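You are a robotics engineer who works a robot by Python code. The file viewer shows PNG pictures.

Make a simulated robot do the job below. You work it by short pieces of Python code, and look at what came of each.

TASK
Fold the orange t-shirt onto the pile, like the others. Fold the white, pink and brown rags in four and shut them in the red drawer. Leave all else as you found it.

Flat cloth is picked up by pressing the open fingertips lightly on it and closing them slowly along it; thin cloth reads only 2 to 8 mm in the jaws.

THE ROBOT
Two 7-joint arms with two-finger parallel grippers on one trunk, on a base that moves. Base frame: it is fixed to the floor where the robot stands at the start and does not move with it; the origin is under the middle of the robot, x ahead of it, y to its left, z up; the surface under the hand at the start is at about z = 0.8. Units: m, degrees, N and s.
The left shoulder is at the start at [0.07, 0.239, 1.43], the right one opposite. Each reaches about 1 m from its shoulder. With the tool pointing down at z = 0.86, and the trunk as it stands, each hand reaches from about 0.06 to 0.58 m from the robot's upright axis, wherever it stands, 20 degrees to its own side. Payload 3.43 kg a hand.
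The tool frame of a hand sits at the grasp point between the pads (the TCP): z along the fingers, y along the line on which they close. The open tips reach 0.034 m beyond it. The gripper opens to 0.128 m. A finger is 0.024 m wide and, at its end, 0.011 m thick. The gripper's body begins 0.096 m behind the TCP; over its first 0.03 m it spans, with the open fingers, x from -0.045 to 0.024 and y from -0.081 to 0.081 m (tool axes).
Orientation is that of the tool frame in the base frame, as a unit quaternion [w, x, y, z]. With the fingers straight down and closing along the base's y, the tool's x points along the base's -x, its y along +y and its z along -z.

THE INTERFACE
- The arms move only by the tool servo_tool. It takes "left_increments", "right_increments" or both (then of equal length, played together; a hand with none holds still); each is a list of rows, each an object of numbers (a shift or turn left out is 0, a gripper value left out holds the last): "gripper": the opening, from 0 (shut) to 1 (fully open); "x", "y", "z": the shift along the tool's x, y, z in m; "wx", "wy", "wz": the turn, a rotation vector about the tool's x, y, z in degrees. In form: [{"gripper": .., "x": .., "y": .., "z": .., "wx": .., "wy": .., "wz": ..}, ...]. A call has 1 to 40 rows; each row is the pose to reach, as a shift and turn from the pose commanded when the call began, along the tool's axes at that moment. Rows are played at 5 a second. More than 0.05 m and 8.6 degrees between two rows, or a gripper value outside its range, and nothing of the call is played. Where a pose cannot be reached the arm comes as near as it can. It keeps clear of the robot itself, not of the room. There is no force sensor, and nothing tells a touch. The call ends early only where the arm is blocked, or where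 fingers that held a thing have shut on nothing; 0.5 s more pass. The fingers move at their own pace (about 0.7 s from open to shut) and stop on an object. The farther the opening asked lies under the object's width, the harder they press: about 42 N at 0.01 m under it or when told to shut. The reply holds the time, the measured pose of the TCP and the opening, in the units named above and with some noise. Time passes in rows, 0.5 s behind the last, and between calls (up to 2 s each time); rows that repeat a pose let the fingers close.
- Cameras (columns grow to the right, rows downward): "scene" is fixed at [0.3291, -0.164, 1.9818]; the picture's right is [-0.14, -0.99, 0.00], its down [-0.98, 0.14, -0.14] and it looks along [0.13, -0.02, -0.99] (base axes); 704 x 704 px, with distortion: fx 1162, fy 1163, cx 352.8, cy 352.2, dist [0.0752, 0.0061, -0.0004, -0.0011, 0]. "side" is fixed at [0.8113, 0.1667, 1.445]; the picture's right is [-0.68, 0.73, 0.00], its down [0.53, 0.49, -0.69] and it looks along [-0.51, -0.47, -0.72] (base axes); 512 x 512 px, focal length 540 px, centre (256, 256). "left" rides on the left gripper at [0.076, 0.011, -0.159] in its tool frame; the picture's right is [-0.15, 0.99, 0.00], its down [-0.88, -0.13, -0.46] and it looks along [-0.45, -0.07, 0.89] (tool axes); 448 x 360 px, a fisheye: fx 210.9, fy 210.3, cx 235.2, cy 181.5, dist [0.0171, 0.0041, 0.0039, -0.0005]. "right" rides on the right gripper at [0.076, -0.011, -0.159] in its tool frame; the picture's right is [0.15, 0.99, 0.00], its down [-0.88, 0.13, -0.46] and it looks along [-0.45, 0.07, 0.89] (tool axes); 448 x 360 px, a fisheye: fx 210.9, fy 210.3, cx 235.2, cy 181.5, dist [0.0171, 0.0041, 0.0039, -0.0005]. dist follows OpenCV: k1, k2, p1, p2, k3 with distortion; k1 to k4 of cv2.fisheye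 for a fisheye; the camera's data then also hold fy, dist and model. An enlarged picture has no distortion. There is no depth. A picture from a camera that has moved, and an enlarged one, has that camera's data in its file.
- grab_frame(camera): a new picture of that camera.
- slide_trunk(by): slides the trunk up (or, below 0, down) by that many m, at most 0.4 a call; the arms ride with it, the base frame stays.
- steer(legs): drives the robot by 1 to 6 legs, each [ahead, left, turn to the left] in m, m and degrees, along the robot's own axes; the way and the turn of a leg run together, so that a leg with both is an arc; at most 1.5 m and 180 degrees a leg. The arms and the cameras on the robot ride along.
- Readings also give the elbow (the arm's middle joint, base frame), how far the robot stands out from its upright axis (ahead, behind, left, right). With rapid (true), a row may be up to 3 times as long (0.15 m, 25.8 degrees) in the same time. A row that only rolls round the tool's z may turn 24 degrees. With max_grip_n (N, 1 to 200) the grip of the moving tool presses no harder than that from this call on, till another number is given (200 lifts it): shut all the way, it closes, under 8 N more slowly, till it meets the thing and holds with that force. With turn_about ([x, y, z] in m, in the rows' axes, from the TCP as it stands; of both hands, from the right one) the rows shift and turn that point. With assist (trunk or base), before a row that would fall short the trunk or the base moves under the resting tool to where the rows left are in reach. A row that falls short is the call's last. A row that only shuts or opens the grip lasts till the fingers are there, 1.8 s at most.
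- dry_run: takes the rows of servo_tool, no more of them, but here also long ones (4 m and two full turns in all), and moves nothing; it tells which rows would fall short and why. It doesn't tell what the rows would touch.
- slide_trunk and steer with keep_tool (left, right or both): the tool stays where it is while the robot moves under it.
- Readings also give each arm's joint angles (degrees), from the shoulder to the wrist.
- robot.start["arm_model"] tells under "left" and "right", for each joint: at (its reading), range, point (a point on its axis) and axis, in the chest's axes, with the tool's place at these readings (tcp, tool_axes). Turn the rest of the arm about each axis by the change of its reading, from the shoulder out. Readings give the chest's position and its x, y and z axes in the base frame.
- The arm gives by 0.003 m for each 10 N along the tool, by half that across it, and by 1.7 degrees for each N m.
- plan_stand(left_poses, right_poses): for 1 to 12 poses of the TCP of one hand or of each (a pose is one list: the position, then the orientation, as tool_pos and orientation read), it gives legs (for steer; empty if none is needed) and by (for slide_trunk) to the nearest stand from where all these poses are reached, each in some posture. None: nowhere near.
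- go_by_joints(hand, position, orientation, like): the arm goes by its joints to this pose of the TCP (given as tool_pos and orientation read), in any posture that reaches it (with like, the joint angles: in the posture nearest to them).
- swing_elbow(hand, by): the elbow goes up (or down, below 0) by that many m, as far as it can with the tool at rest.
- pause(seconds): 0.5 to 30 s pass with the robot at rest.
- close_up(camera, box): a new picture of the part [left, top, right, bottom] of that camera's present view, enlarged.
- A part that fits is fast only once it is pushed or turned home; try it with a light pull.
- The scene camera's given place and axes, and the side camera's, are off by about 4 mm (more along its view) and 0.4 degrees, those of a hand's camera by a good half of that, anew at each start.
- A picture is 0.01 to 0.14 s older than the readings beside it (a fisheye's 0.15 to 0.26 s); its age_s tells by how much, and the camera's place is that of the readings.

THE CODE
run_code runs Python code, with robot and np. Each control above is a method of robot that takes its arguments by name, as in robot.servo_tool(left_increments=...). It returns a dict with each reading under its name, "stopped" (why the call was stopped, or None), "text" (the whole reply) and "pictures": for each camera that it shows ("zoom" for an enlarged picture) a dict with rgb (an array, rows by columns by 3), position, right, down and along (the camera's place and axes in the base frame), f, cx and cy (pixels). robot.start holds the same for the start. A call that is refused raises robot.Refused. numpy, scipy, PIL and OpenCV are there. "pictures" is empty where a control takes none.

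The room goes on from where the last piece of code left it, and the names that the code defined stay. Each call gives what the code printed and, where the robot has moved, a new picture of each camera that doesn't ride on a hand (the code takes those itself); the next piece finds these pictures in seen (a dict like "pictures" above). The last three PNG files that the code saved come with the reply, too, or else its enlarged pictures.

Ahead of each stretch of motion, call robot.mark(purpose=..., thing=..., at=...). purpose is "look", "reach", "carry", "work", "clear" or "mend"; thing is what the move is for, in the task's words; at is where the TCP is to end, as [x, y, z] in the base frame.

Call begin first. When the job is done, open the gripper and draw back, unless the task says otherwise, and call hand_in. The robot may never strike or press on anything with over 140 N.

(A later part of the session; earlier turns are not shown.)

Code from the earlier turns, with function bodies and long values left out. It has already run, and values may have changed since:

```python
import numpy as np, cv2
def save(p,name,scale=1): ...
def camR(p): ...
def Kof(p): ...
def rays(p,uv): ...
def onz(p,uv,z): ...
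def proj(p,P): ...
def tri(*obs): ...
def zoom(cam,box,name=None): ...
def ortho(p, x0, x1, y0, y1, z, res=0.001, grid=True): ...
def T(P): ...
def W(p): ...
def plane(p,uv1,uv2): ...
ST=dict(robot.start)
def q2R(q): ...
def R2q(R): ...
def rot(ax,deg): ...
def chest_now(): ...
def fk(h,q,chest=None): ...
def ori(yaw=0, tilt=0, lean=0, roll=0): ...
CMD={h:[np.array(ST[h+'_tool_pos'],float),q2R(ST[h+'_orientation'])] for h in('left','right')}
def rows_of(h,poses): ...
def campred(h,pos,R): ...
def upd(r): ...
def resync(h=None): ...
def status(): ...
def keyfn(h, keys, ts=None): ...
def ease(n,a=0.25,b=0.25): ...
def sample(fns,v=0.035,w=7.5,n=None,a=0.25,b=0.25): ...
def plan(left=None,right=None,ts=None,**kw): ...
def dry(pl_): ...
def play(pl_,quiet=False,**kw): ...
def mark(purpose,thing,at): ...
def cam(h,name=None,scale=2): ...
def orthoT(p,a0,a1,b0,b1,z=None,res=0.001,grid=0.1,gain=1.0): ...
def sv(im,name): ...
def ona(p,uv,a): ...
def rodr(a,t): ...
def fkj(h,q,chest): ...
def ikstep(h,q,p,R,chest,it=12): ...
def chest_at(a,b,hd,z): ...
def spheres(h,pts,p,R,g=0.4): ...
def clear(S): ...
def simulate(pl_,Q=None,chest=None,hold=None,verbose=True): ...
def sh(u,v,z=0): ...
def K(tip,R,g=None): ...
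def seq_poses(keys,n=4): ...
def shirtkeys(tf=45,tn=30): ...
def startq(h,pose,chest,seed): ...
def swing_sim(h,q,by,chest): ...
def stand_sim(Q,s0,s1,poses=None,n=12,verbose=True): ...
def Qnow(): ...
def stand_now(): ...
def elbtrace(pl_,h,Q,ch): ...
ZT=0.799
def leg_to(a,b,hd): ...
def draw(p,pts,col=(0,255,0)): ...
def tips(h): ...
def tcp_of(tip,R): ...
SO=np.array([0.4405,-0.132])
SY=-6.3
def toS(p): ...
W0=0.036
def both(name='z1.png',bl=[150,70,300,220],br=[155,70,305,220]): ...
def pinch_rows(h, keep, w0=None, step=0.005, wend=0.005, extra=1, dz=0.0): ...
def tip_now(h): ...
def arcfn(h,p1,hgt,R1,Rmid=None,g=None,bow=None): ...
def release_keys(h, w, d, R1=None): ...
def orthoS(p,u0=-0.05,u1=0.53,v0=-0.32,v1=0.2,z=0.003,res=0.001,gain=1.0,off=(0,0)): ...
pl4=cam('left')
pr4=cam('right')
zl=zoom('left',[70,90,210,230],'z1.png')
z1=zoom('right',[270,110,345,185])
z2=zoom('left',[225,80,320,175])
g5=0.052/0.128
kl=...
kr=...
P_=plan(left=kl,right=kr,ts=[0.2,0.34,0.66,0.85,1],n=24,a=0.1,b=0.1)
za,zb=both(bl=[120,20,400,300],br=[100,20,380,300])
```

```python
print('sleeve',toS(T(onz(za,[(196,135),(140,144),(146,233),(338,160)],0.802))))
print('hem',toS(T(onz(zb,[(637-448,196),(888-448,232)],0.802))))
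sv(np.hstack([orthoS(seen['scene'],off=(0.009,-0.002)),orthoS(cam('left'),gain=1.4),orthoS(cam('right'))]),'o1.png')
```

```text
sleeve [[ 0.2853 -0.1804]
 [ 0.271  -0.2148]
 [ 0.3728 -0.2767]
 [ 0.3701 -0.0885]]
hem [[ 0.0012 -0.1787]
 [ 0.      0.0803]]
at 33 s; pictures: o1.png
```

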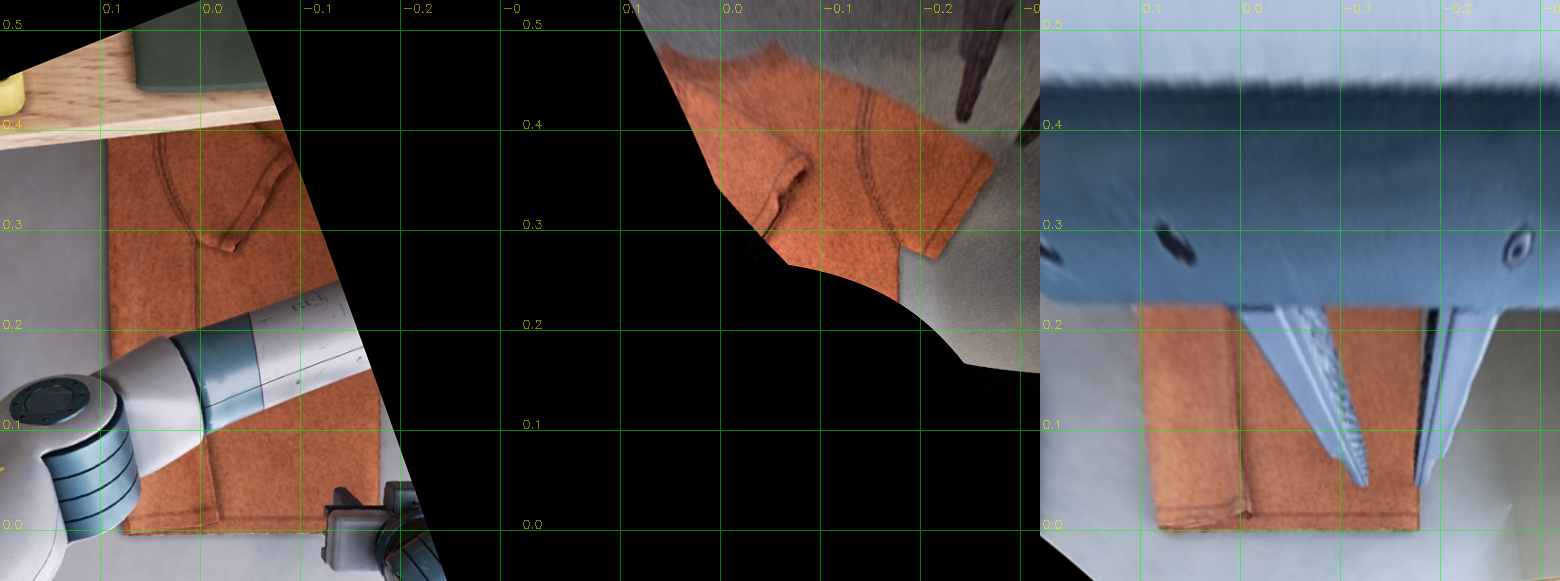

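```python
W1=0.031; g1=W1/0.128
OL=ori(-28,45); OR=ori(SY,18)
P_=plan(left=[K(sh(.362,-0.244,0.016),OL,g1),K(sh(.364,-0.245,0.0005),OL,g1)],right=[K(sh(.017,-0.1535,0.016),OR,g1),K(sh(.017,-0.1535,0.0005),OR,g1)],ts=[0.6,1],n=5,a=0.1,b=0.5)
simulate(P_)
mark('reach','orange t-shirt',T(P_['left'][-1][0]))
r=play(P_)
za,zb=both('z0.png')
r=play(dict(left=pinch_rows('left',[0,1,0]),right=pinch_rows('right',[0,1,0])))
za,zb=both()
print(toS(tip_now('left')),toS(tip_now('right')))
```

```text
sim 5 rows: {'right wall': (0.039, 0, 'up')}
   left [ 55.  -5. -57.  25.   3. -40.  62.] elbow [ 0.4591 -0.0531  1.1279]
   right [ 39.  20. -67. 100.  33. -82.  36.] elbow [ 0.0593 -0.4204  1.0454]
t 35.0 stopped None robot [0.011  0.0695] -38.2 chest z 1.3601
  left tcp [ 0.76   -0.4123  0.8343] cmd [ 0.7611 -0.4078  0.8313] rerr 0.4 w 0.0292 elb [ 0.4534 -0.0634  1.137 ] [55.7, -6.2, -57.0, 21.9, 2.9, -38.7, 61.4]
  right tcp [ 0.4383 -0.2876  0.8382] cmd [ 0.4405 -0.2864  0.8352] rerr 0.4 w 0.0289 elb [ 0.0592 -0.4238  1.048 ] [39.0, 20.5, -67.9, 100.4, 32.8, -81.8, 36.2]
t 37.2 stopped None robot [0.011  0.0694] -38.2 chest z 1.3599
  left tcp [ 0.7653 -0.4017  0.8345] cmd [ 0.7672 -0.3964  0.8313] rerr 0.3 w 0.0022 elb [ 0.4636 -0.0446  1.125 ] [54.1, -3.3, -56.7, 27.8, 2.9, -41.6, 60.9]
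  right tcp [ 0.4401 -0.2768  0.8383] cmd [ 0.4419 -0.2735  0.8352] rerr 0.6 w 0.0033 elb [ 0.063  -0.4177  1.045 ] [38.7, 19.4, -68.3, 100.7, 31.7, -82.7, 37.1]
[ 0.3688 -0.2329] [ 0.017  -0.1405]
at 37 s; pictures: scene, side, z0.png, z1.png
```

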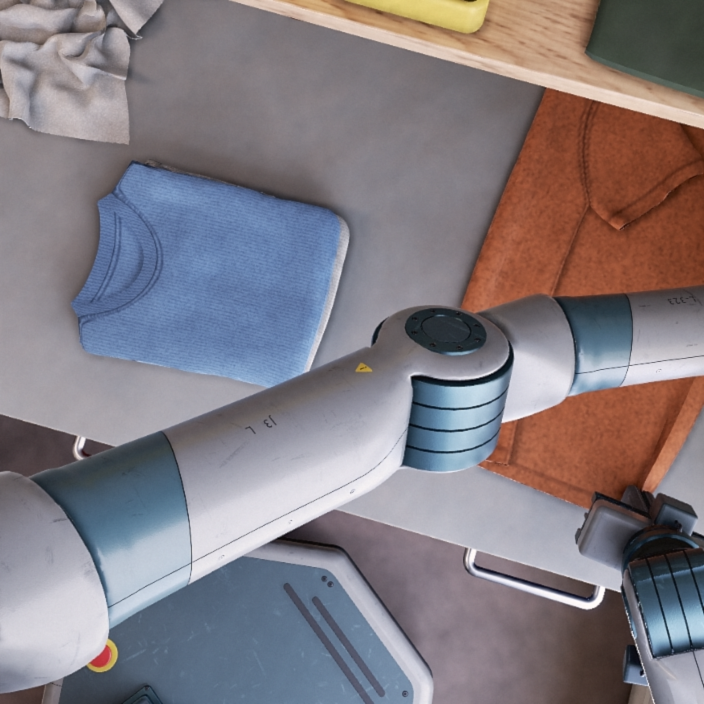

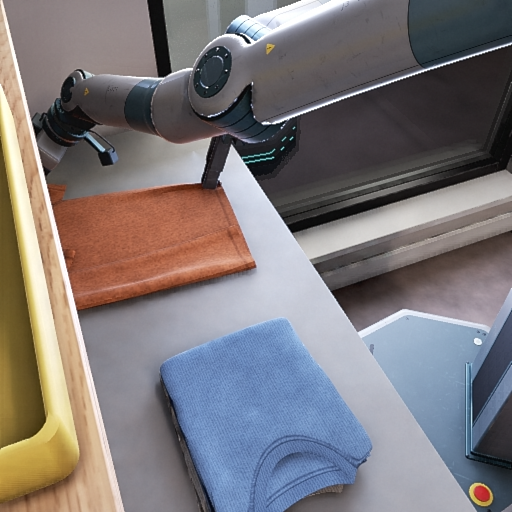

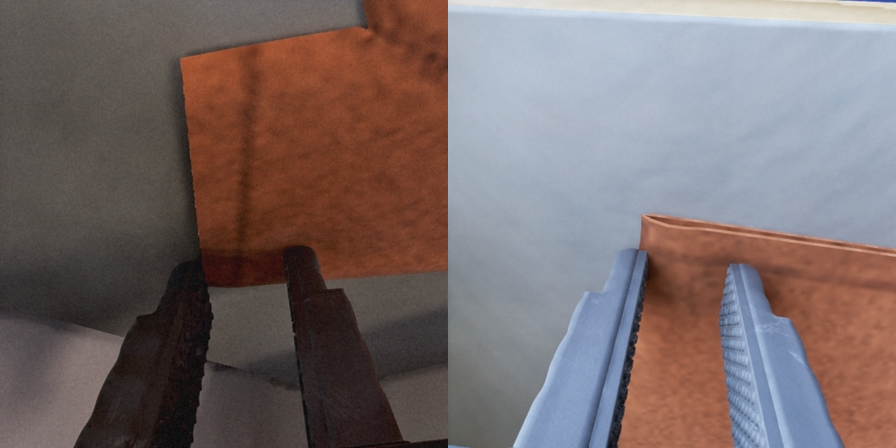

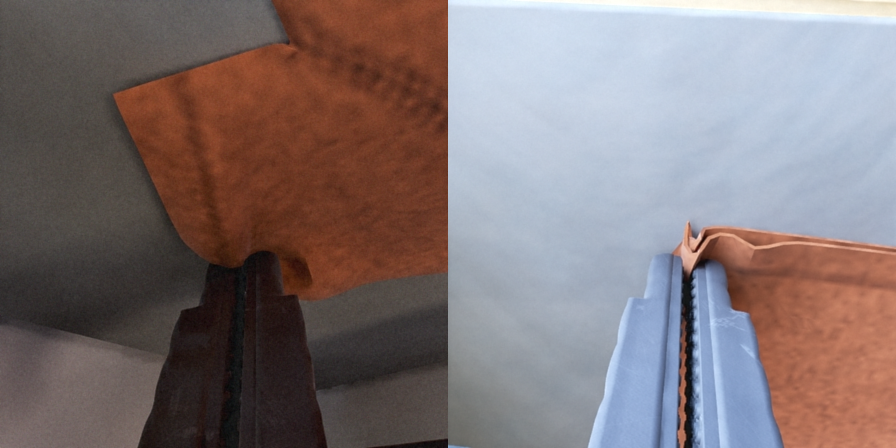

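```python
P_=plan(left=arcfn('left',sh(.368,0.030,0.016),0.085,ori(-14,45),ori(-21,49)),right=arcfn('right',sh(.017,-0.071,0.013),0.028,ori(SY,18,-8)),v=0.024)
simulate(P_)
mark('work','orange t-shirt',T(P_['left'][-1][0]))
r=play(P_)
za,zb=both(bl=[120,20,400,300],br=[100,20,380,300])
sv(np.hstack([orthoS(seen['scene'],off=(0.009,-0.002)),orthoS(cam('left'),gain=1.4),orthoS(cam('right'))]),'o1.png')
```

```text
sim 19 rows: {}
   left [ 35.  30. -51.  82.   2. -67.  70.] elbow [0.5175 0.2214 1.0544]
   right [ 39.  10. -75. 101.  22. -94.  44.] elbow [ 0.1129 -0.3649  1.0346]
t 42.1 stopped None robot [0.011  0.0694] -38.2 chest z 1.3598
  left tcp [ 0.7921 -0.1393  0.8466] cmd [ 0.7938 -0.1386  0.8468] rerr 0.3 w 0.0022 elb [0.5189 0.2212 1.056 ] [34.7, 29.8, -50.9, 82.6, 2.5, -67.6, 70.8]
  right tcp [ 0.4484 -0.2014  0.8472] cmd [ 0.4501 -0.1995  0.8474] rerr 0.3 w 0.0033 elb [ 0.1113 -0.3665  1.0331] [38.8, 10.1, -74.6, 101.5, 22.0, -94.0, 44.3]
at 42 s; pictures: scene, side, z1.png, o1.png
```

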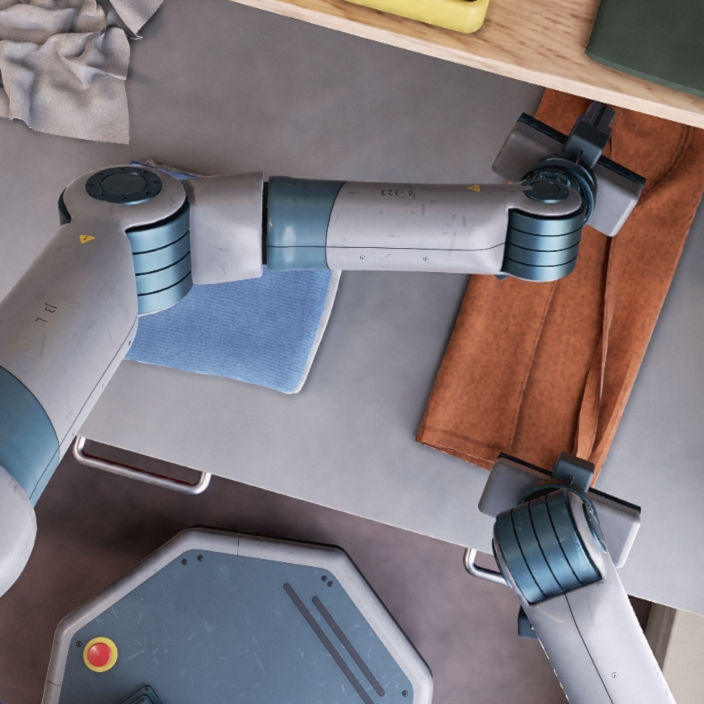

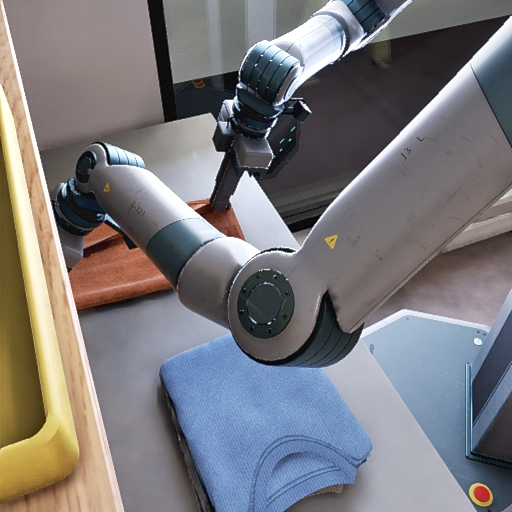

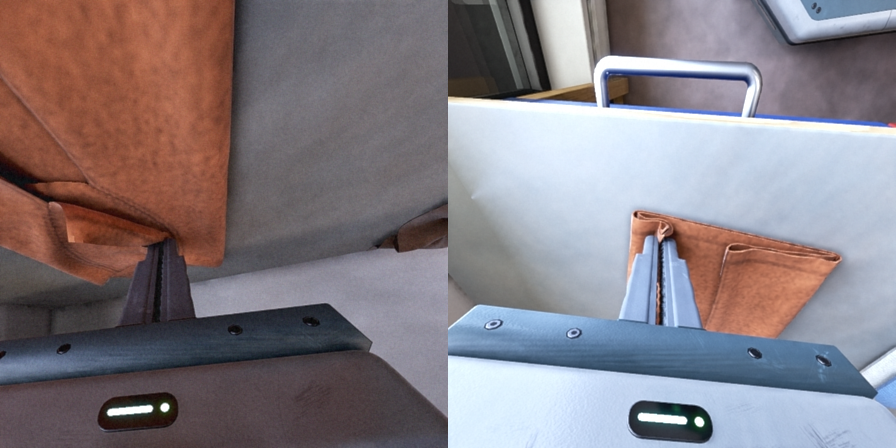

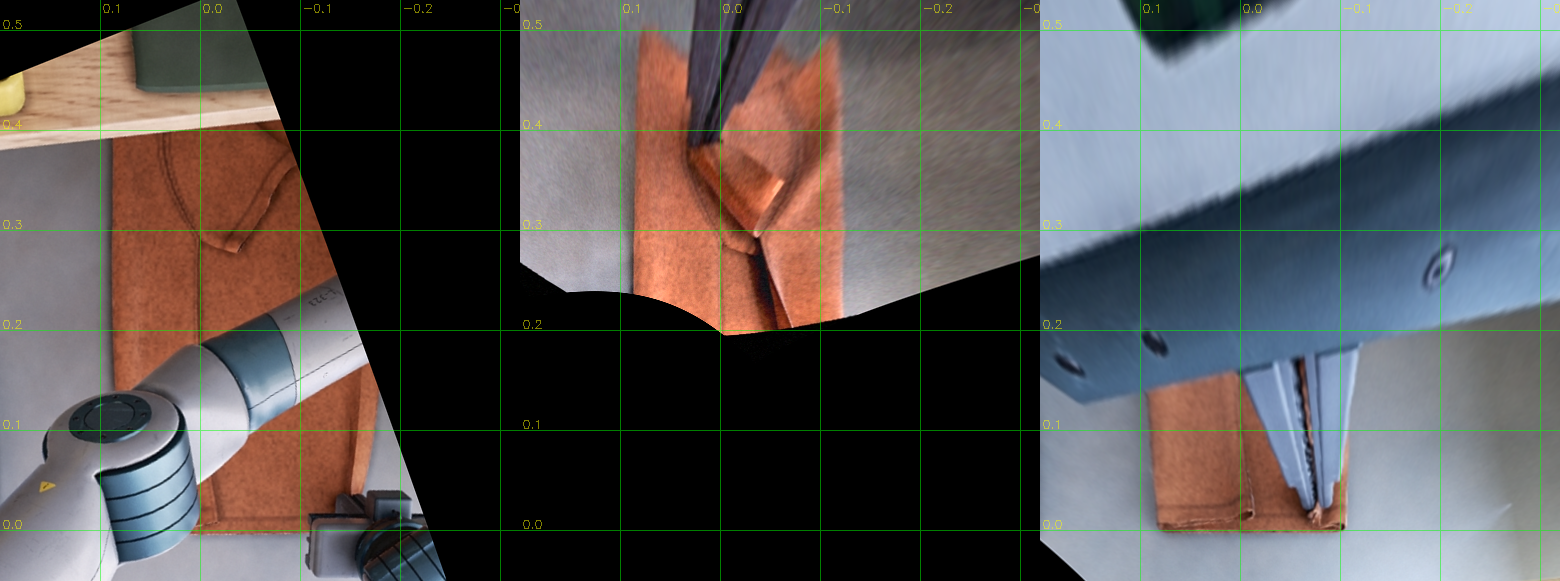

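```python
def scene():
    return robot.grab_frame(camera='scene')['pictures']['scene']
SOFF=(0.009,-0.002)
s=scene(); sv(orthoS(s,off=SOFF,z=0.008,res=0.0006,v0=-0.2,v1=0.15),'o1.png')
z3=zoom('scene',[520,80,704,264],'z2.png')
```

```text
at 42 s; pictures: o1.png, z2.png
```

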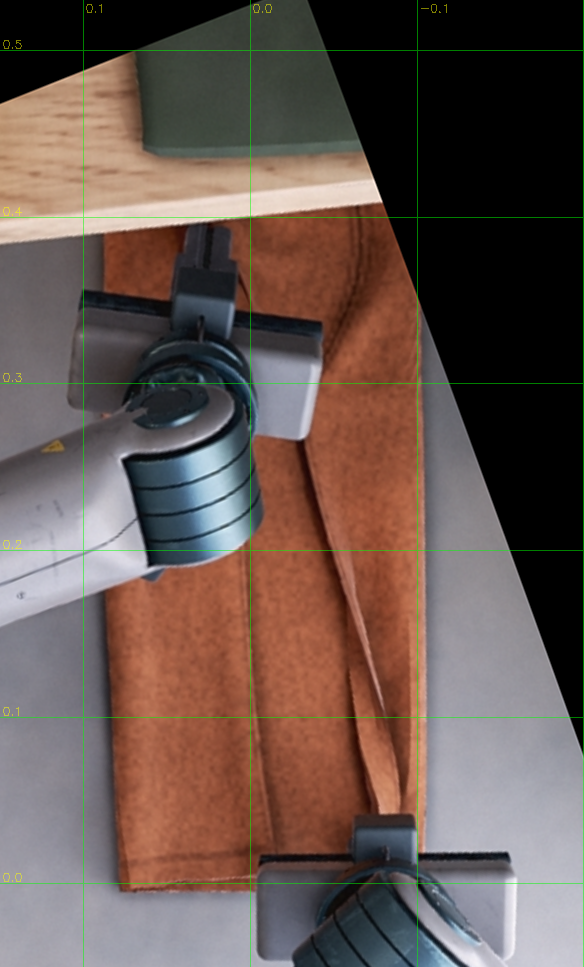

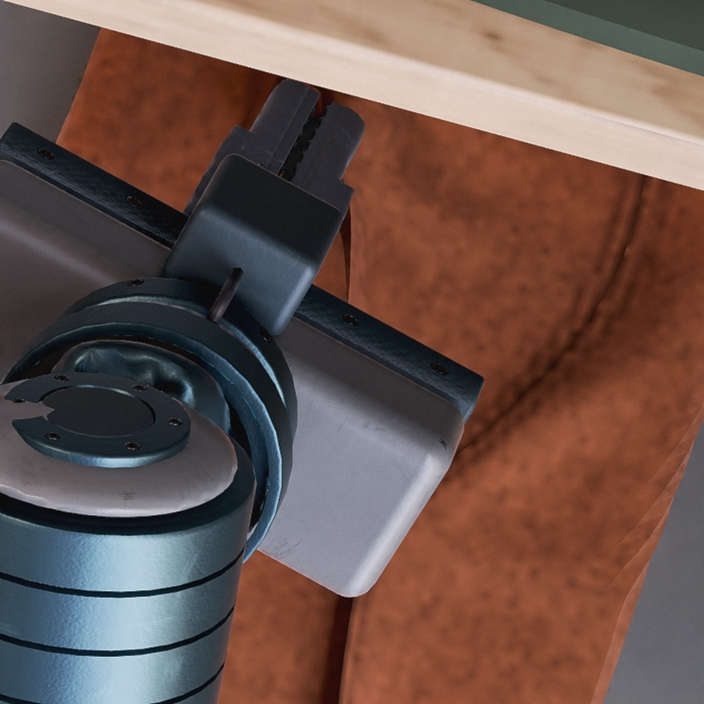

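```python
g4=0.04/0.128
kl=[K(sh(.368,0.042,0.017),ori(-14,45),g4),K(sh(.362,0.04,0.03),ori(-14,45),g4),K(sh(.345,0.0,0.06),ori(-10,42),g5)]
kr=[K(sh(.019,-0.058,0.0115),ori(SY,18,0),g4),K(sh(.019,0.005,0.012),ori(SY,18),g4),K(sh(.03,0.0,0.07),ori(SY,18),g4)]
P_=plan(left=kl,right=kr,ts=[0.3,0.7,1],n=13,a=0.1,b=0.1); simulate(P_)
mark('clear','orange t-shirt',T(P_['left'][-1][0]))
r=play(P_)
za,zb=both(bl=[140,20,380,260],br=[100,20,380,300])
sv(np.hstack([orthoS(scene(),off=SOFF,z=0.008),orthoS(cam('left'),z=0.01,gain=1.4),orthoS(cam('right'),z=0.008)]),'o1.png')
```

```text
sim 13 rows: {}
   left [ 38.  26. -50.  87.   5. -80.  71.] elbow [0.5253 0.1901 1.0606]
   right [ 40.   4. -71. 104.  28. -98.  47.] elbow [ 0.1464 -0.3353  1.0382]
t 45.7 stopped None robot [0.011  0.0694] -38.2 chest z 1.3596
  left tcp [ 0.7682 -0.1683  0.8911] cmd [ 0.7691 -0.1673  0.8916] rerr 0.3 w 0.0503 elb [0.5243 0.1896 1.063 ] [38.1, 26.6, -50.1, 86.9, 4.9, -79.8, 71.0]
  right tcp [ 0.4688 -0.1372  0.9044] cmd [ 0.4703 -0.1353  0.9047] rerr 0.1 w 0.0392 elb [ 0.1444 -0.3375  1.038 ] [39.9, 4.2, -70.7, 104.5, 27.5, -98.2, 47.1]
at 46 s; pictures: scene, side, z1.png, o1.png
```

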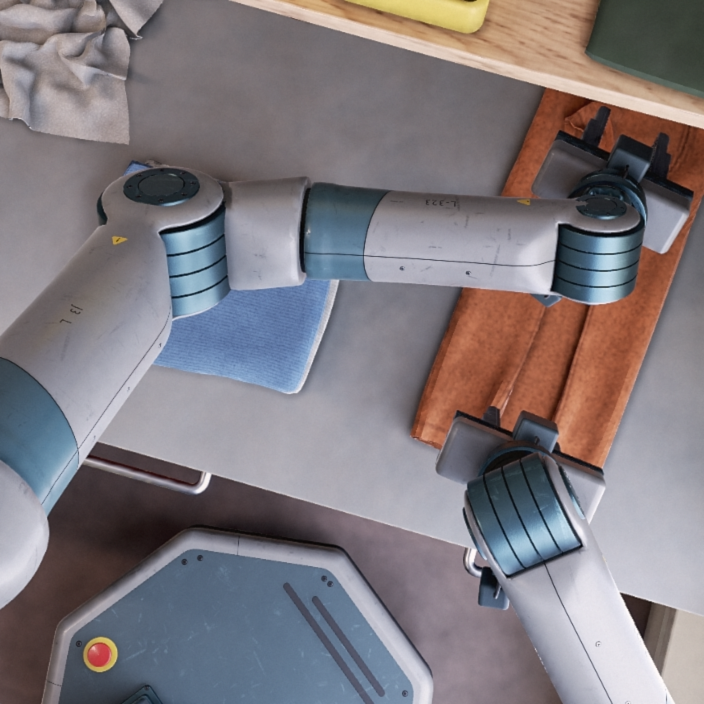

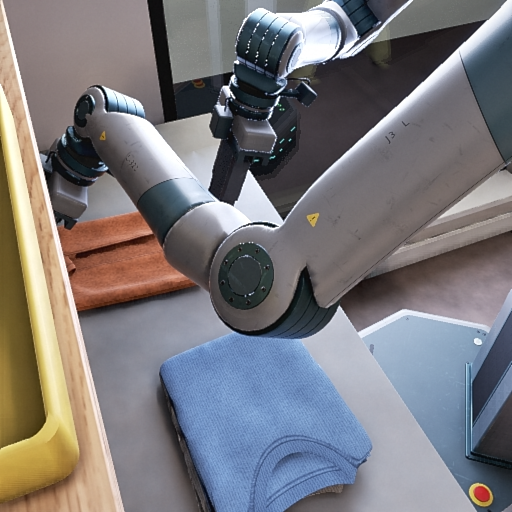

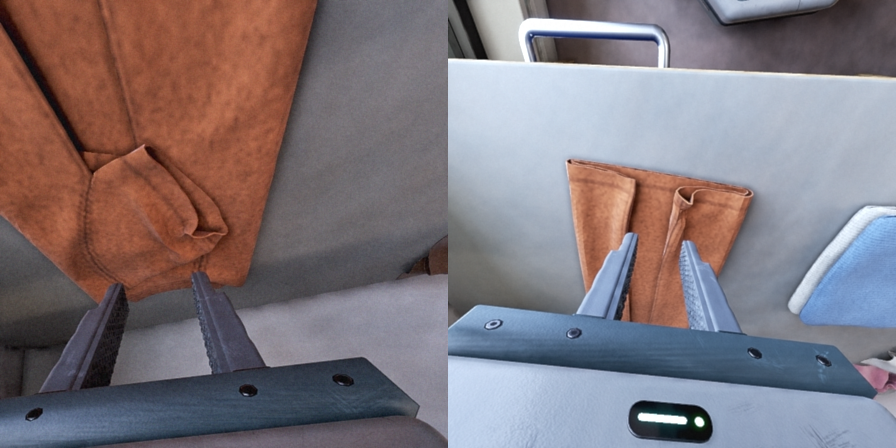

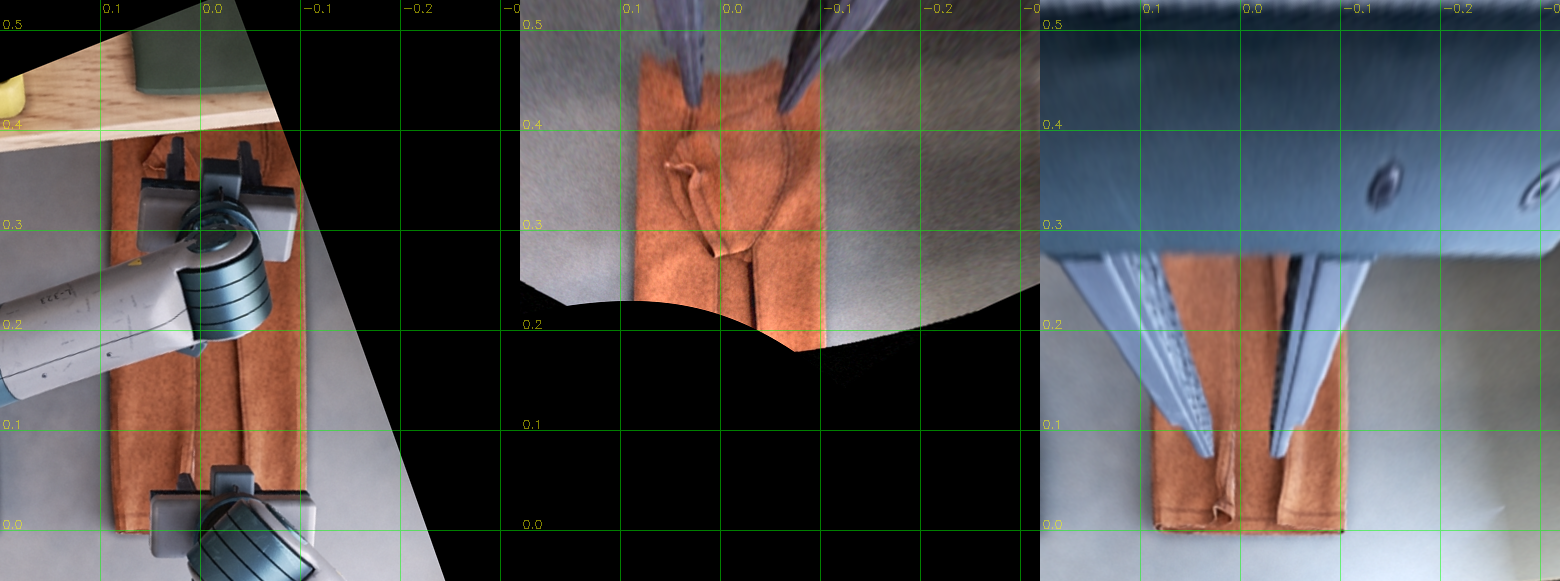

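```python
vl,vr=0.052,-0.072
def hemkeys(spl=11):
    out={}
    for h,v,s in(('left',vl,1),('right',vr,-1)):
        o=lambda t:ori(SY,t,-s*spl,90*s)
        out[h]=[K(sh(.015,v,.05),o(10)),K(sh(.015,v,0.002),o(10)),K(sh(.08,v,.11),o(18)),K(sh(.24,v,.16),o(35)),K(sh(.38,v,.10),o(46)),K(sh(.445,v,.025),o(46)),K(sh(.48,v,.02),o(46))]
    return out
HK=hemkeys(); HP={h:seq_poses(k,3) for h,k in HK.items()}
P_=plan(left=[K(sh(.2,0.1,0.08),ori(SY,30,-5,45)),HK['left'][0]],right=[K(sh(.02,-0.05,0.06),ori(SY,15,5,-45)),HK['right'][0]])
Q1,_=simulate(P_)
for b,hd,z in((0.07,-38,1.36),(0.05,-20,1.30),(0.03,-12,1.30),(0.03,-12,1.36),(0.07,-12,1.30),(0.07,-5,1.33),(0.0,-5,1.36)):
    print('=====',b,hd,z)
    s1=(0.02,b,hd,1.36); s2=(0.02,b,hd,z)
    Q=stand_sim(Q1,stand_now(),s1,verbose=False); Q=stand_sim(Q,s1,s2)
    Q,_=simulate(HP,Q,chest_at(*s2))
```

```text
sim 15 rows: {'right wall': (0.007, 14, 'up')}
   left [ 37.  40. -71. 127.  35. -91.  19.] elbow [0.5446 0.2797 1.0868]
   right [ 57.  19. -86. 102.  57. -75. -38.] elbow [ 0.1342 -0.4585  1.1345]
===== 0.07 -38 1.36
   left [ 37.  39. -72. 128.  34. -92.  20.] elb [0.5453 0.2734 1.0844] min b 0.273 err 0.0000
   right [ 56.  20. -86. 104.  56. -75. -37.] elb [ 0.1282 -0.4637  1.133 ] min b -0.464 err 0.0000
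   {'right wall': (np.float64(0.001), 'up', np.float64(0.08))}
sim 18 rows: {'left lim': (14.421, 5, 'j4'), 'left table': (0.047, 17, 'body'), 'left shelf': (0.009, 9, 'body'), 'right ik': (-0.111, 17, ''), 'right lim': (5.348, 17, 'j2'), 'right table': (0.047, 17, 'body'), 'right shelf': (0.021, 10, 'body'), 'right wall': (0.007, 5, 'up'), 'arms': (0.034, 11, 'motor/motor')}
   left [ 51.  33. -72.  62.  14. -48.   1.] elbow [0.5823 0.1941 1.1293]
   right [ 64. -18. -99.  20.  79. -20. -73.] elbow [ 0.3045 -0.2522  1.179 ]
===== 0.05 -20 1.3
   left [ 47.  23. -74. 124.  42. -99.  11.] elb [0.4988 0.2795 1.0306] min b 0.279 err 0.0001
   right [ 56.  39. -80. 123.  56. -80. -21.] elb [ 0.1991 -0.5274  1.1073] min b -0.527 err 0.0000
   {'right wall': (np.float64(-0.06), 'up', np.float64(0.75))}
sim 18 rows: {'left lim': (13.311, 5, 'j6'), 'left table': (0.047, 17, 'body'), 'left shelf': (0.009, 9, 'body'), 'right ik': (-0.003, 17, ''), 'right lim': (7.904, 17, 'j4'), 'right table': (0.047, 17, 'body'), 'right shelf': (0.021, 10, 'body'), 'right wall': (-0.056, 5, 'up'), 'arms': (0.034, 11, 'motor/motor')}
   left [ 60.  12. -75.  50.  21. -47. -13.] elbow [0.5359 0.1771 1.0957]
   right [ 65. -10. -71.  10.  70. -23. -84.] elbow [ 0.3969 -0.2339  1.1355]
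===== 0.03 -12 1.3
   left [ 49.  18. -76. 121.  43. -98.   6.] elb [0.4688 0.2861 1.0309] min b 0.286 err 0.0000
   right [ 53.  45. -79. 129.  53. -80. -14.] elb [ 0.2356 -0.5486  1.1111] min b -0.549 err 0.0001
   {'right wall': (np.float64(-0.06), 'up', np.float64(0.08))}
sim 18 rows: {'left table': (0.047, 17, 'body'), 'left shelf': (0.009, 9, 'body'), 'right table': (0.047, 17, 'body'), 'right shelf': (0.021, 10, 'body'), 'right wall': (-0.06, 0, 'up'), 'arms': (0.034, 11, 'motor/motor')}
   left [ 62.   1. -77.  39.  24. -41. -20.] elbow [0.5041 0.1462 1.1046]
   right [ 62.  11. -78.  43.  43. -31. -44.] elbow [ 0.3988 -0.3448  1.1072]
===== 0.03 -12 1.36
   left [ 45.  19. -80. 116.  38. -91.   3.] elb [0.4489 0.2964 1.0695] min b 0.296 err 0.0000
   right [ 48.  44. -82. 123.  47. -74. -16.] elb [ 0.2226 -0.5401  1.145 ] min b -0.540 err 0.0000
   {'right wall': (np.float64(-0.06), 'up', np.float64(0.08))}
sim 18 rows: {'left lim': (7.903, 17, 'j4'), 'left table': (0.047, 17, 'body'), 'left shelf': (0.009, 9, 'body'), 'right table': (0.047, 17, 'body'), 'right shelf': (0.021, 10, 'body'), 'right wall': (-0.06, 0, 'up'), 'arms': (0.034, 11, 'motor/motor')}
   left [ 61. -11. -76.  10.  30. -23. -29.] elbow [0.4695 0.064  1.1635]
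   right [ 60.   3. -81.  23.  58. -19. -59.] elbow [ 0.4068 -0.2838  1.1527]
===== 0.07 -12 1.3
   left [ 49.  13. -77. 116.  43. -98.   6.] elb [0.4698 0.2857 1.0298] min b 0.286 err 0.0000
   right [ 53.  51. -79. 128.  56. -76. -19.] elb [ 0.2082 -0.533   1.1292] min b -0.533 err 0.0001
   {'right wall': (np.float64(-0.06), 'up', np.float64(0.17))}
sim 18 rows: {'left lim': (14.773, 17, 'j2'), 'left table': (0.047, 17, 'body'), 'left shelf': (0.009, 9, 'body'), 'right table': (0.047, 17, 'body'), 'right shelf': (0.021, 10, 'body'), 'right wall': (-0.06, 0, 'up'), 'arms': (0.034, 11, 'motor/motor')}
   left [ 64.  -8. -77.  24.  27. -35. -23.] elbow [0.4876 0.1206 1.1206]
   right [ 62.  13. -77.  41.  49. -29. -51.] elbow [ 0.3945 -0.321   1.1105]
===== 0.07 -5 1.33
   left [ 49.   7. -81. 109.  41. -94.   1.] elb [0.4345 0.2945 1.0508] min b 0.295 err 0.0000
   right [ 47.  59. -79. 130.  50. -71. -15.] elb [ 0.2245 -0.5383  1.1654] min b -0.538 err 0.0000
   {'right wall': (np.float64(-0.06), 'up', np.float64(0.08))}
sim 18 rows: {'left ik': (-0.035, 17, ''), 'left lim': (3.667, 14, 'j2'), 'left table': (0.047, 17, 'body'), 'left shelf': (0.009, 9, 'body'), 'right table': (0.047, 17, 'body'), 'right shelf': (0.021, 10, 'body'), 'right wall': (-0.06, 0, 'up'), 'arms': (0.034, 11, 'motor/motor')}
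   left [ 60. -19. -57.  14.  11. -30. -34.] elbow [0.4443 0.1051 1.1495]
   right [ 59.  23. -78.  48.  42. -27. -40.] elbow [ 0.4052 -0.3428  1.1265]
===== 0.0 -5 1.36
   left [ 46.  17. -81. 114.  39. -90.  -2.] elb [0.4194 0.2984 1.0713] min b 0.298 err 0.0000
   right [ 45.  48. -81. 128.  43. -76.  -8.] elb [ 0.264  -0.5595  1.1452] min b -0.560 err 0.0000
   {'right wall': (np.float64(-0.06), 'up', np.float64(0.08))}
sim 18 rows: {'left ik': (-0.017, 17, ''), 'left lim': (9.552, 16, 'j2'), 'left table': (0.047, 17, 'body'), 'left shelf': (0.009, 9, 'body'), 'right table': (0.047, 17, 'body'), 'right shelf': (0.021, 10, 'body'), 'right wall': (-0.06, 0, 'up'), 'arms': (0.034, 11, 'motor/motor')}
   left [ 60. -13. -78.  14.  31. -25. -32.] elbow [0.4544 0.073  1.1621]
   right [ 58.  16. -79.  43.  34. -27. -31.] elbow [ 0.4163 -0.361   1.1396]
at 46 s; pictures: none, as the robot has not moved
```

```python
def hemkeys(spl=10,d=0.135):
    out={}
    for h,v,s in(('left',vl,1),('right',vr,-1)):
        o=lambda t:ori(SY,t,-s*spl,90*s)
        out[h]=[K(sh(.015,v,.05),o(10)),K(sh(.015,v,0.002),o(10)),K(sh(.03-d,v,0.035),o(10)),K(sh(.08-d,v,.12),o(10)),K(sh(.24-d,v,.17),o(12)),K(sh(.38-d,v,.11),o(22)),K(sh(.445-d,v,.025),o(25)),K(sh(.48-d,v,.02),o(25))]
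    return out
HK=hemkeys(); HP={h:seq_poses(k,3) for h,k in HK.items()}
for by in(0,-0.06):
  Q0=Qnow()
  if by: Q0['right'],tr=swing_sim('right',Q0['right'],by,chest_now()); print('swing',by,Q0['right'].round(),tr[-1])
  P_=plan(left=[K(sh(.2,0.1,0.08),ori(SY,30,-5,45)),HK['left'][0]],right=[K(sh(.02,-0.05,0.06),ori(SY,15,5,-45)),HK['right'][0]])
  Q1,_=simulate(P_,Q0)
  for b,hd,z in((0.07,-38,1.36),(0.07,-28,1.36),(0.07,-20,1.36),(0.07,-20,1.40)):
    print('=====',b,hd,z)
    s1=(0.011,b,hd,1.36); s2=(0.011,b,hd,z)
    Q=stand_sim(Q1,stand_now(),s1,verbose=False); Q=stand_sim(Q,s1,s2,verbose=False)
    Q,_=simulate(HP,Q,chest_at(*s2))
```

```text
sim 15 rows: {'right wall': (0.008, 14, 'up'), 'arms': (0.046, 14, 'motor/motor')}
   left [ 38.  39. -72. 127.  35. -93.  19.] elbow [0.545  0.2746 1.0862]
   right [ 57.  18. -86. 102.  56. -75. -37.] elbow [ 0.1372 -0.4569  1.1352]
===== 0.07 -38 1.36
sim 21 rows: {'left lim': (3.897, 8, 'j4'), 'left shelf': (0.016, 14, 'body'), 'right ik': (-0.037, 20, ''), 'right lim': (3.014, 20, 'j2'), 'right shelf': (0.024, 14, 'body'), 'right wall': (-0.023, 8, 'up'), 'arms': (0.042, 20, 'motor/motor')}
   left [ 46.  38. -63.  82.  36. -66. -12.] elbow [0.5713 0.2433 1.1265]
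   right [ 65. -20. -90.  17.  82. -44. -84.] elbow [ 0.3059 -0.2395  1.1959]
===== 0.07 -28 1.36
sim 21 rows: {'left lim': (6.34, 8, 'j6'), 'left shelf': (0.016, 14, 'body'), 'right lim': (13.629, 20, 'j2'), 'right shelf': (0.024, 14, 'body'), 'right wall': (-0.046, 8, 'up'), 'arms': (0.042, 20, 'motor/motor')}
   left [ 52.  25. -67.  71.  36. -64. -19.] elbow [0.54   0.2316 1.1217]
   right [ 63.  -9. -75.  23.  67. -46. -80.] elbow [ 0.3373 -0.2605  1.1776]
===== 0.07 -20 1.36
sim 21 rows: {'left lim': (7.487, 8, 'j6'), 'left shelf': (0.016, 14, 'body'), 'right lim': (11.812, 7, 'j4'), 'right shelf': (0.024, 14, 'body'), 'right wall': (-0.06, 8, 'up'), 'arms': (0.042, 20, 'motor/motor')}
   left [ 55.  13. -70.  62.  37. -62. -24.] elbow [0.5126 0.2163 1.1264]
   right [ 61.   8. -77.  46.  61. -49. -63.] elbow [ 0.3385 -0.3332  1.1579]
===== 0.07 -20 1.4
sim 21 rows: {'left lim': (12.477, 8, 'j6'), 'left shelf': (0.016, 14, 'body'), 'right shelf': (0.024, 14, 'body'), 'right wall': (-0.055, 8, 'up'), 'arms': (0.042, 20, 'motor/motor')}
   left [ 54.  11. -71.  55.  37. -56. -25.] elbow [0.5026 0.2022 1.1554]
   right [ 59.   4. -76.  36.  63. -45. -69.] elbow [ 0.3426 -0.3036  1.1847]
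swing -0.06 [  23.   -6.  -50.  104.    8. -106.   23.] [ 0.1083 -0.2193  0.9772]
sim 15 rows: {'right lim': (9.224, 0, 'j6'), 'arms': (0.046, 14, 'motor/motor')}
   left [ 38.  39. -72. 127.  35. -93.  19.] elbow [0.545  0.2746 1.0862]
   right [ 40.  14. -63. 102.  45. -92. -51.] elbow [ 0.101  -0.3916  1.0453]
===== 0.07 -38 1.36
sim 21 rows: {'left lim': (3.897, 8, 'j4'), 'left shelf': (0.016, 14, 'body'), 'right ik': (-0.042, 20, ''), 'right lim': (4.786, 17, 'j2'), 'right shelf': (0.024, 14, 'body'), 'arms': (0.042, 20, 'motor/motor')}
   left [ 46.  38. -63.  82.  36. -66. -12.] elbow [0.5713 0.2433 1.1265]
   right [ 66. -18. -97.  20.  87. -43. -81.] elbow [ 0.3036 -0.2534  1.1977]
===== 0.07 -28 1.36
sim 21 rows: {'left lim': (6.34, 8, 'j6'), 'left shelf': (0.016, 14, 'body'), 'right lim': (11.959, 20, 'j2'), 'right shelf': (0.024, 14, 'body'), 'right wall': (0.024, 8, 'up'), 'arms': (0.042, 20, 'motor/motor')}
   left [ 52.  25. -67.  71.  36. -64. -19.] elbow [0.54   0.2316 1.1217]
   right [ 59. -11. -53.  23.  48. -50. -83.] elbow [ 0.3335 -0.2505  1.1656]
===== 0.07 -20 1.36
sim 21 rows: {'left lim': (7.487, 8, 'j6'), 'left shelf': (0.016, 14, 'body'), 'right lim': (11.814, 7, 'j4'), 'right shelf': (0.024, 14, 'body'), 'right wall': (0.002, 8, 'up'), 'arms': (0.042, 20, 'motor/motor')}
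   left [ 55.  13. -70.  62.  37. -62. -24.] elbow [0.5126 0.2163 1.1264]
   right [ 53.   4. -53.  46.  44. -58. -71.] elbow [ 0.3248 -0.3059  1.1194]
===== 0.07 -20 1.4
sim 21 rows: {'left lim': (12.477, 8, 'j6'), 'left shelf': (0.016, 14, 'body'), 'right shelf': (0.024, 14, 'body'), 'right wall': (0.006, 8, 'up'), 'arms': (0.042, 20, 'motor/motor')}
   left [ 54.  11. -71.  55.  37. -56. -25.] elbow [0.5026 0.2022 1.1554]
   right [ 53.   1. -53.  36.  45. -51. -76.] elbow [ 0.3314 -0.283   1.1576]
at 46 s; pictures: none, as the robot has not moved
```

```python
mark('reach','orange t-shirt',T(CMD['right'][0]))
r=robot.swing_elbow(hand='right',by=-0.05); upd(r); status()
gc=0.014/0.128
oL=lambda t:ori(SY,t,-10,90); oR=lambda t:ori(SY,t,10,-90)
kl=[K(sh(.355,-0.014,0.035),ori(-10,43),gc),K(sh(.358,-0.008,0.0145),ori(-10,43),gc),K(sh(.362,0.062,0.0135),ori(-10,43),gc),K(sh(.33,0.075,0.055),ori(-10,38,-2,12),gc),K(sh(.15,0.07,0.075),ori(SY,22,-7,62),g1),K(sh(.02,vl,0.05),oL(10),g1)]
kr=[K(sh(.025,0.052,0.04),ori(SY,18),gc),K(sh(.022,0.054,0.0135),ori(SY,18),gc),K(sh(.022,-0.010,0.0115),ori(SY,18),gc),K(sh(.02,-0.035,0.04),ori(SY,16,2,-14),gc),K(sh(.02,-0.065,0.05),ori(SY,12,7,-64),g1),K(sh(.02,vr,0.05),oR(10),g1)]
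P_=plan(left=kl,right=kr,ts=[0.1,0.19,0.38,0.5,0.8,1],a=0.08,b=0.1,v=0.04,w=8.3); simulate(P_); dry(P_)
```

```text
t 47.0 stopped None robot [0.011  0.0694] -38.2 chest z 1.3595
  left tcp [ 0.7676 -0.169   0.8906] cmd [ 0.7691 -0.1673  0.8916] rerr 0.3 w 0.0503 elb [0.5238 0.1883 1.062 ] [38.1, 26.5, -50.1, 86.8, 4.9, -79.8, 71.0]
  right tcp [ 0.4689 -0.1373  0.9039] cmd [ 0.4703 -0.1353  0.9047] rerr 0.1 w 0.0392 elb [ 0.1167 -0.2633  0.99  ] [27.8, -1.8, -56.4, 104.4, 14.7, -104.2, 31.1]
sim 22 rows: {'right lim': (11.24, 0, 'j6'), 'right wall': (0.048, 21, 'up'), 'arms': (0.039, 17, 'body/motor')}
   left [ 39.  40. -72. 127.  36. -92.  19.] elbow [0.5496 0.2748 1.0917]
   right [ 46.  16. -71. 101.  49. -86. -47.] elbow [ 0.1147 -0.4171  1.0745]
22 rows: every row is in reach
at 47 s; pictures: scene, side
```

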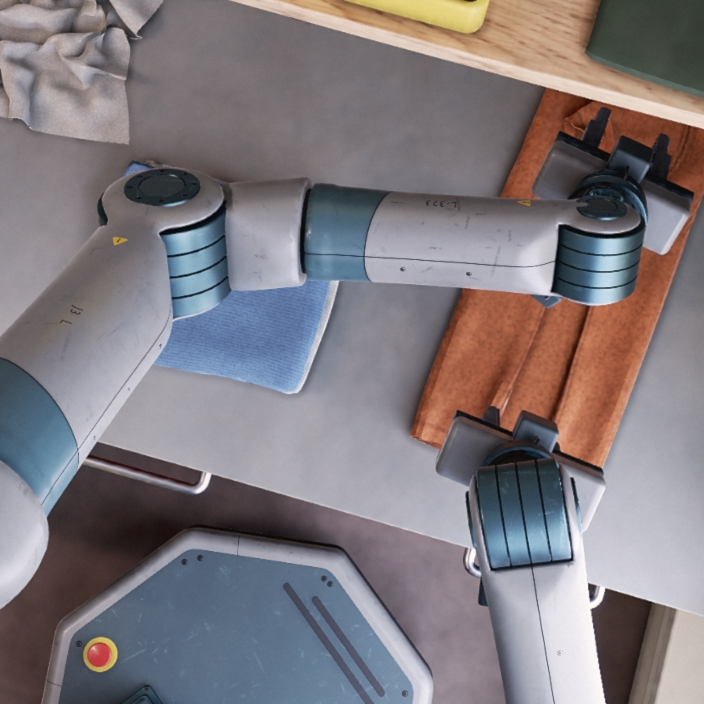

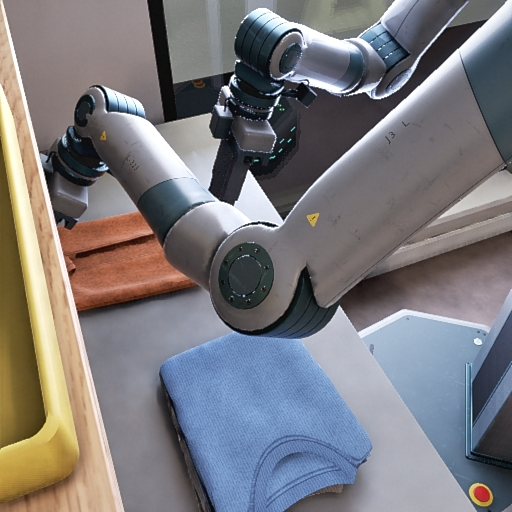

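```python
P_=plan(left=kl,right=kr,ts=[0.1,0.19,0.38,0.5,0.8,1],a=0.08,b=0.1,n=27)
mark('work','orange t-shirt',T(P_['left'][-1][0]))
r=play(P_)
def hemkeys(spl=10,d=0.135):
    out={}
    for h,v,s in(('left',vl,1),('right',vr,-1)):
        o=lambda t:ori(SY,t,-s*spl,90*s)
        out[h]=[K(sh(.015,v,.05),o(10)),K(sh(.015,v,0.002),o(10)),K(sh(.03-d,v,0.035),o(4)),K(sh(.08-d,v,.12),o(6)),K(sh(.24-d,v,.165),o(18)),K(sh(.38-d,v,.10),o(33)),K(sh(.445-d,v,.025),o(28)),K(sh(.48-d,v,.02),o(28))]
    return out
HK=hemkeys(); HP={h:seq_poses(k,3) for h,k in HK.items()}
for b,hd,z in((0.07,-31,1.36),(0.07,-28,1.36),(0.1,-26,1.36),(0.12,-22,1.36)):
    print('=====',b,hd,z)
    s1=(0.011,b,hd,1.36)
    Q=stand_sim(Qnow(),stand_now(),s1,verbose=False)
    Q,_=simulate(HP,Q,chest_at(*s1))
sv(np.hstack([orthoS(scene(),off=SOFF,z=0.008),orthoS(cam('left'),z=0.008,gain=1.2),orthoS(cam('right'),z=0.008)]),'o1.png')
```

```text
t 53.0 stopped None robot [0.011  0.0694] -38.2 chest z 1.3596
  left tcp [ 0.4578 -0.0888  0.8836] cmd [ 0.4597 -0.0868  0.8839] rerr 0.3 w 0.0314 elb [0.5469 0.2688 1.093 ] [39.1, 39.2, -73.3, 126.6, 35.8, -91.4, 19.9]
  right tcp [ 0.4459 -0.2016  0.8834] cmd [ 0.4472 -0.2001  0.8839] rerr 0.1 w 0.0314 elb [ 0.1133 -0.4149  1.07  ] [45.2, 14.9, -70.7, 101.3, 48.2, -87.0, -46.2]
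===== 0.07 -31 1.36
sim 21 rows: {'left lim': (9.899, 8, 'j4'), 'left shelf': (0.038, 20, 'fore'), 'right lim': (8.412, 20, 'j2'), 'right wall': (0.006, 8, 'up'), 'arms': (0.038, 14, 'motor/motor')}
   left [ 52.  30. -72.  77.  34. -63. -10.] elbow [0.5564 0.2404 1.132 ]
   right [ 60. -15. -60.  18.  54. -45. -85.] elbow [ 0.3262 -0.2407  1.1736]
===== 0.07 -28 1.36
sim 21 rows: {'left lim': (10.418, 8, 'j6'), 'left shelf': (0.039, 20, 'fore'), 'right wall': (-0.002, 8, 'up'), 'arms': (0.038, 14, 'motor/motor')}
   left [ 54.  26. -73.  74.  34. -62. -12.] elbow [0.5464 0.2368 1.131 ]
   right [ 58.  -7. -62.  32.  50. -48. -76.] elbow [ 0.3179 -0.2761  1.1488]
===== 0.1 -26 1.36
sim 21 rows: {'left lim': (10.324, 8, 'j6'), 'left shelf': (0.04, 20, 'fore'), 'right wall': (0.005, 8, 'up'), 'arms': (0.038, 14, 'motor/motor')}
   left [ 55.  19. -74.  67.  34. -61. -14.] elbow [0.5373 0.2327 1.1325]
   right [ 58.  -2. -61.  35.  52. -49. -77.] elbow [ 0.3165 -0.2706  1.1445]
===== 0.12 -22 1.36
sim 21 rows: {'left lim': (10.853, 8, 'j6'), 'left shelf': (0.04, 20, 'fore'), 'right wall': (0.003, 8, 'up'), 'arms': (0.038, 14, 'motor/motor')}
   left [ 57.  10. -75.  57.  35. -59. -17.] elbow [0.5186 0.2227 1.1374]
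   right [ 56.   6. -60.  42.  52. -51. -74.] elbow [ 0.3144 -0.2825  1.1335]
at 53 s; pictures: scene, side, o1.png
```

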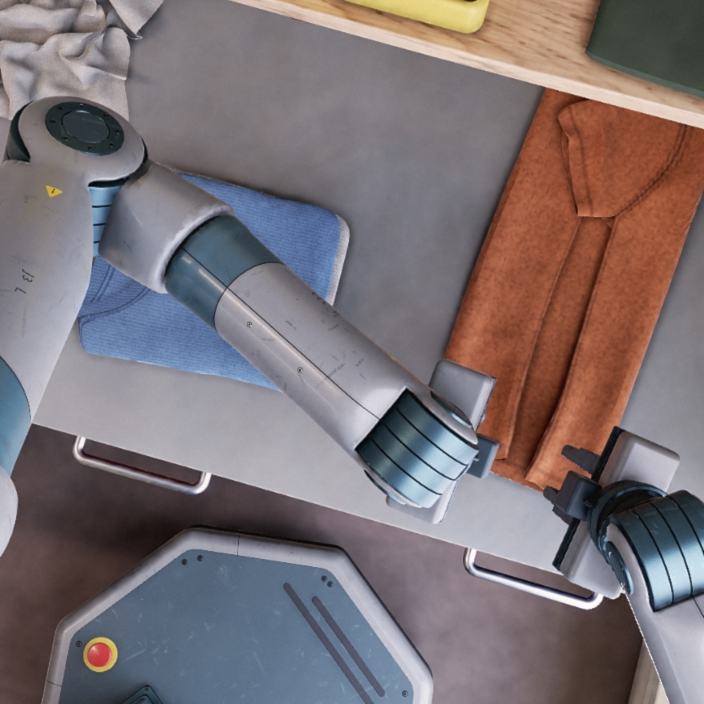

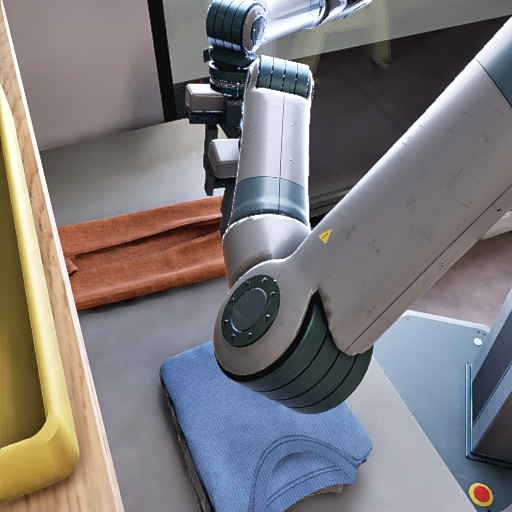

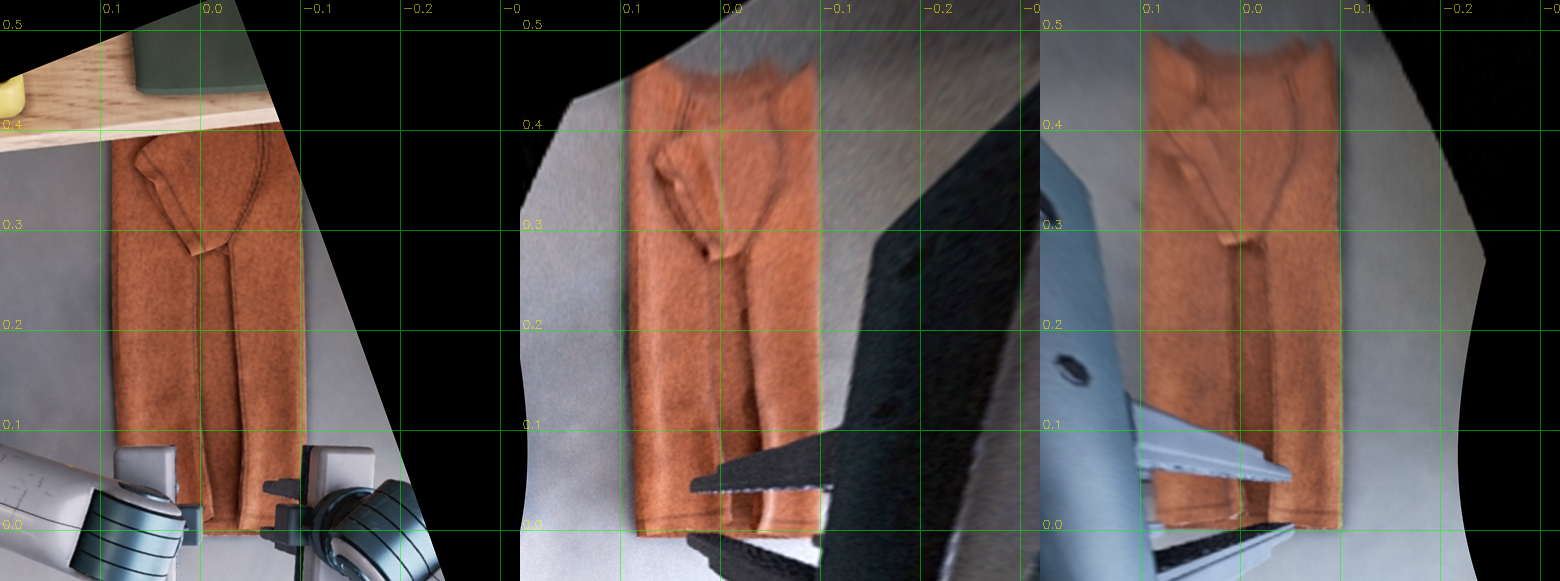

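```python
off={h:CMD[h][0]-np.array(ST[h+'_tool_pos']) for h in CMD}
mark('reach','orange t-shirt',T(CMD['left'][0]))
r=robot.steer(legs=[leg_to(0.011,0.10,-26)],keep_tool='both'); upd(r); resync(); status()
za,zb=both(bl=[140,60,320,240],br=[140,60,320,240])
print(toS(tip_now('left')),toS(tip_now('right')))
sv(np.hstack([orthoS(za,u0=-0.06,u1=0.12,v0=-0.12,v1=0.12,z=0.006,res=0.0004),orthoS(zb,u0=-0.06,u1=0.12,v0=-0.12,v1=0.12,z=0.006,res=0.0004)]),'o1.png')
```

```text
t 55.4 stopped None robot [0.0108 0.0998] -25.5 chest z 1.3596
  left tcp [ 0.4574 -0.0893  0.884 ] cmd [ 0.4574 -0.0893  0.884 ] rerr 0.0 w 0.0314 elb [0.5005 0.2819 1.075 ] [44.6, 22.7, -76.3, 114.5, 37.6, -92.8, 11.8]
  right tcp [ 0.4449 -0.2025  0.8836] cmd [ 0.4449 -0.2025  0.8836] rerr 0.0 w 0.0314 elb [ 0.1253 -0.4369  1.083 ] [41.4, 31.0, -64.8, 109.9, 50.0, -84.5, -42.3]
[0.0179 0.0495] [ 0.018  -0.0744]
at 55 s; pictures: scene, side, z1.png, o1.png
```

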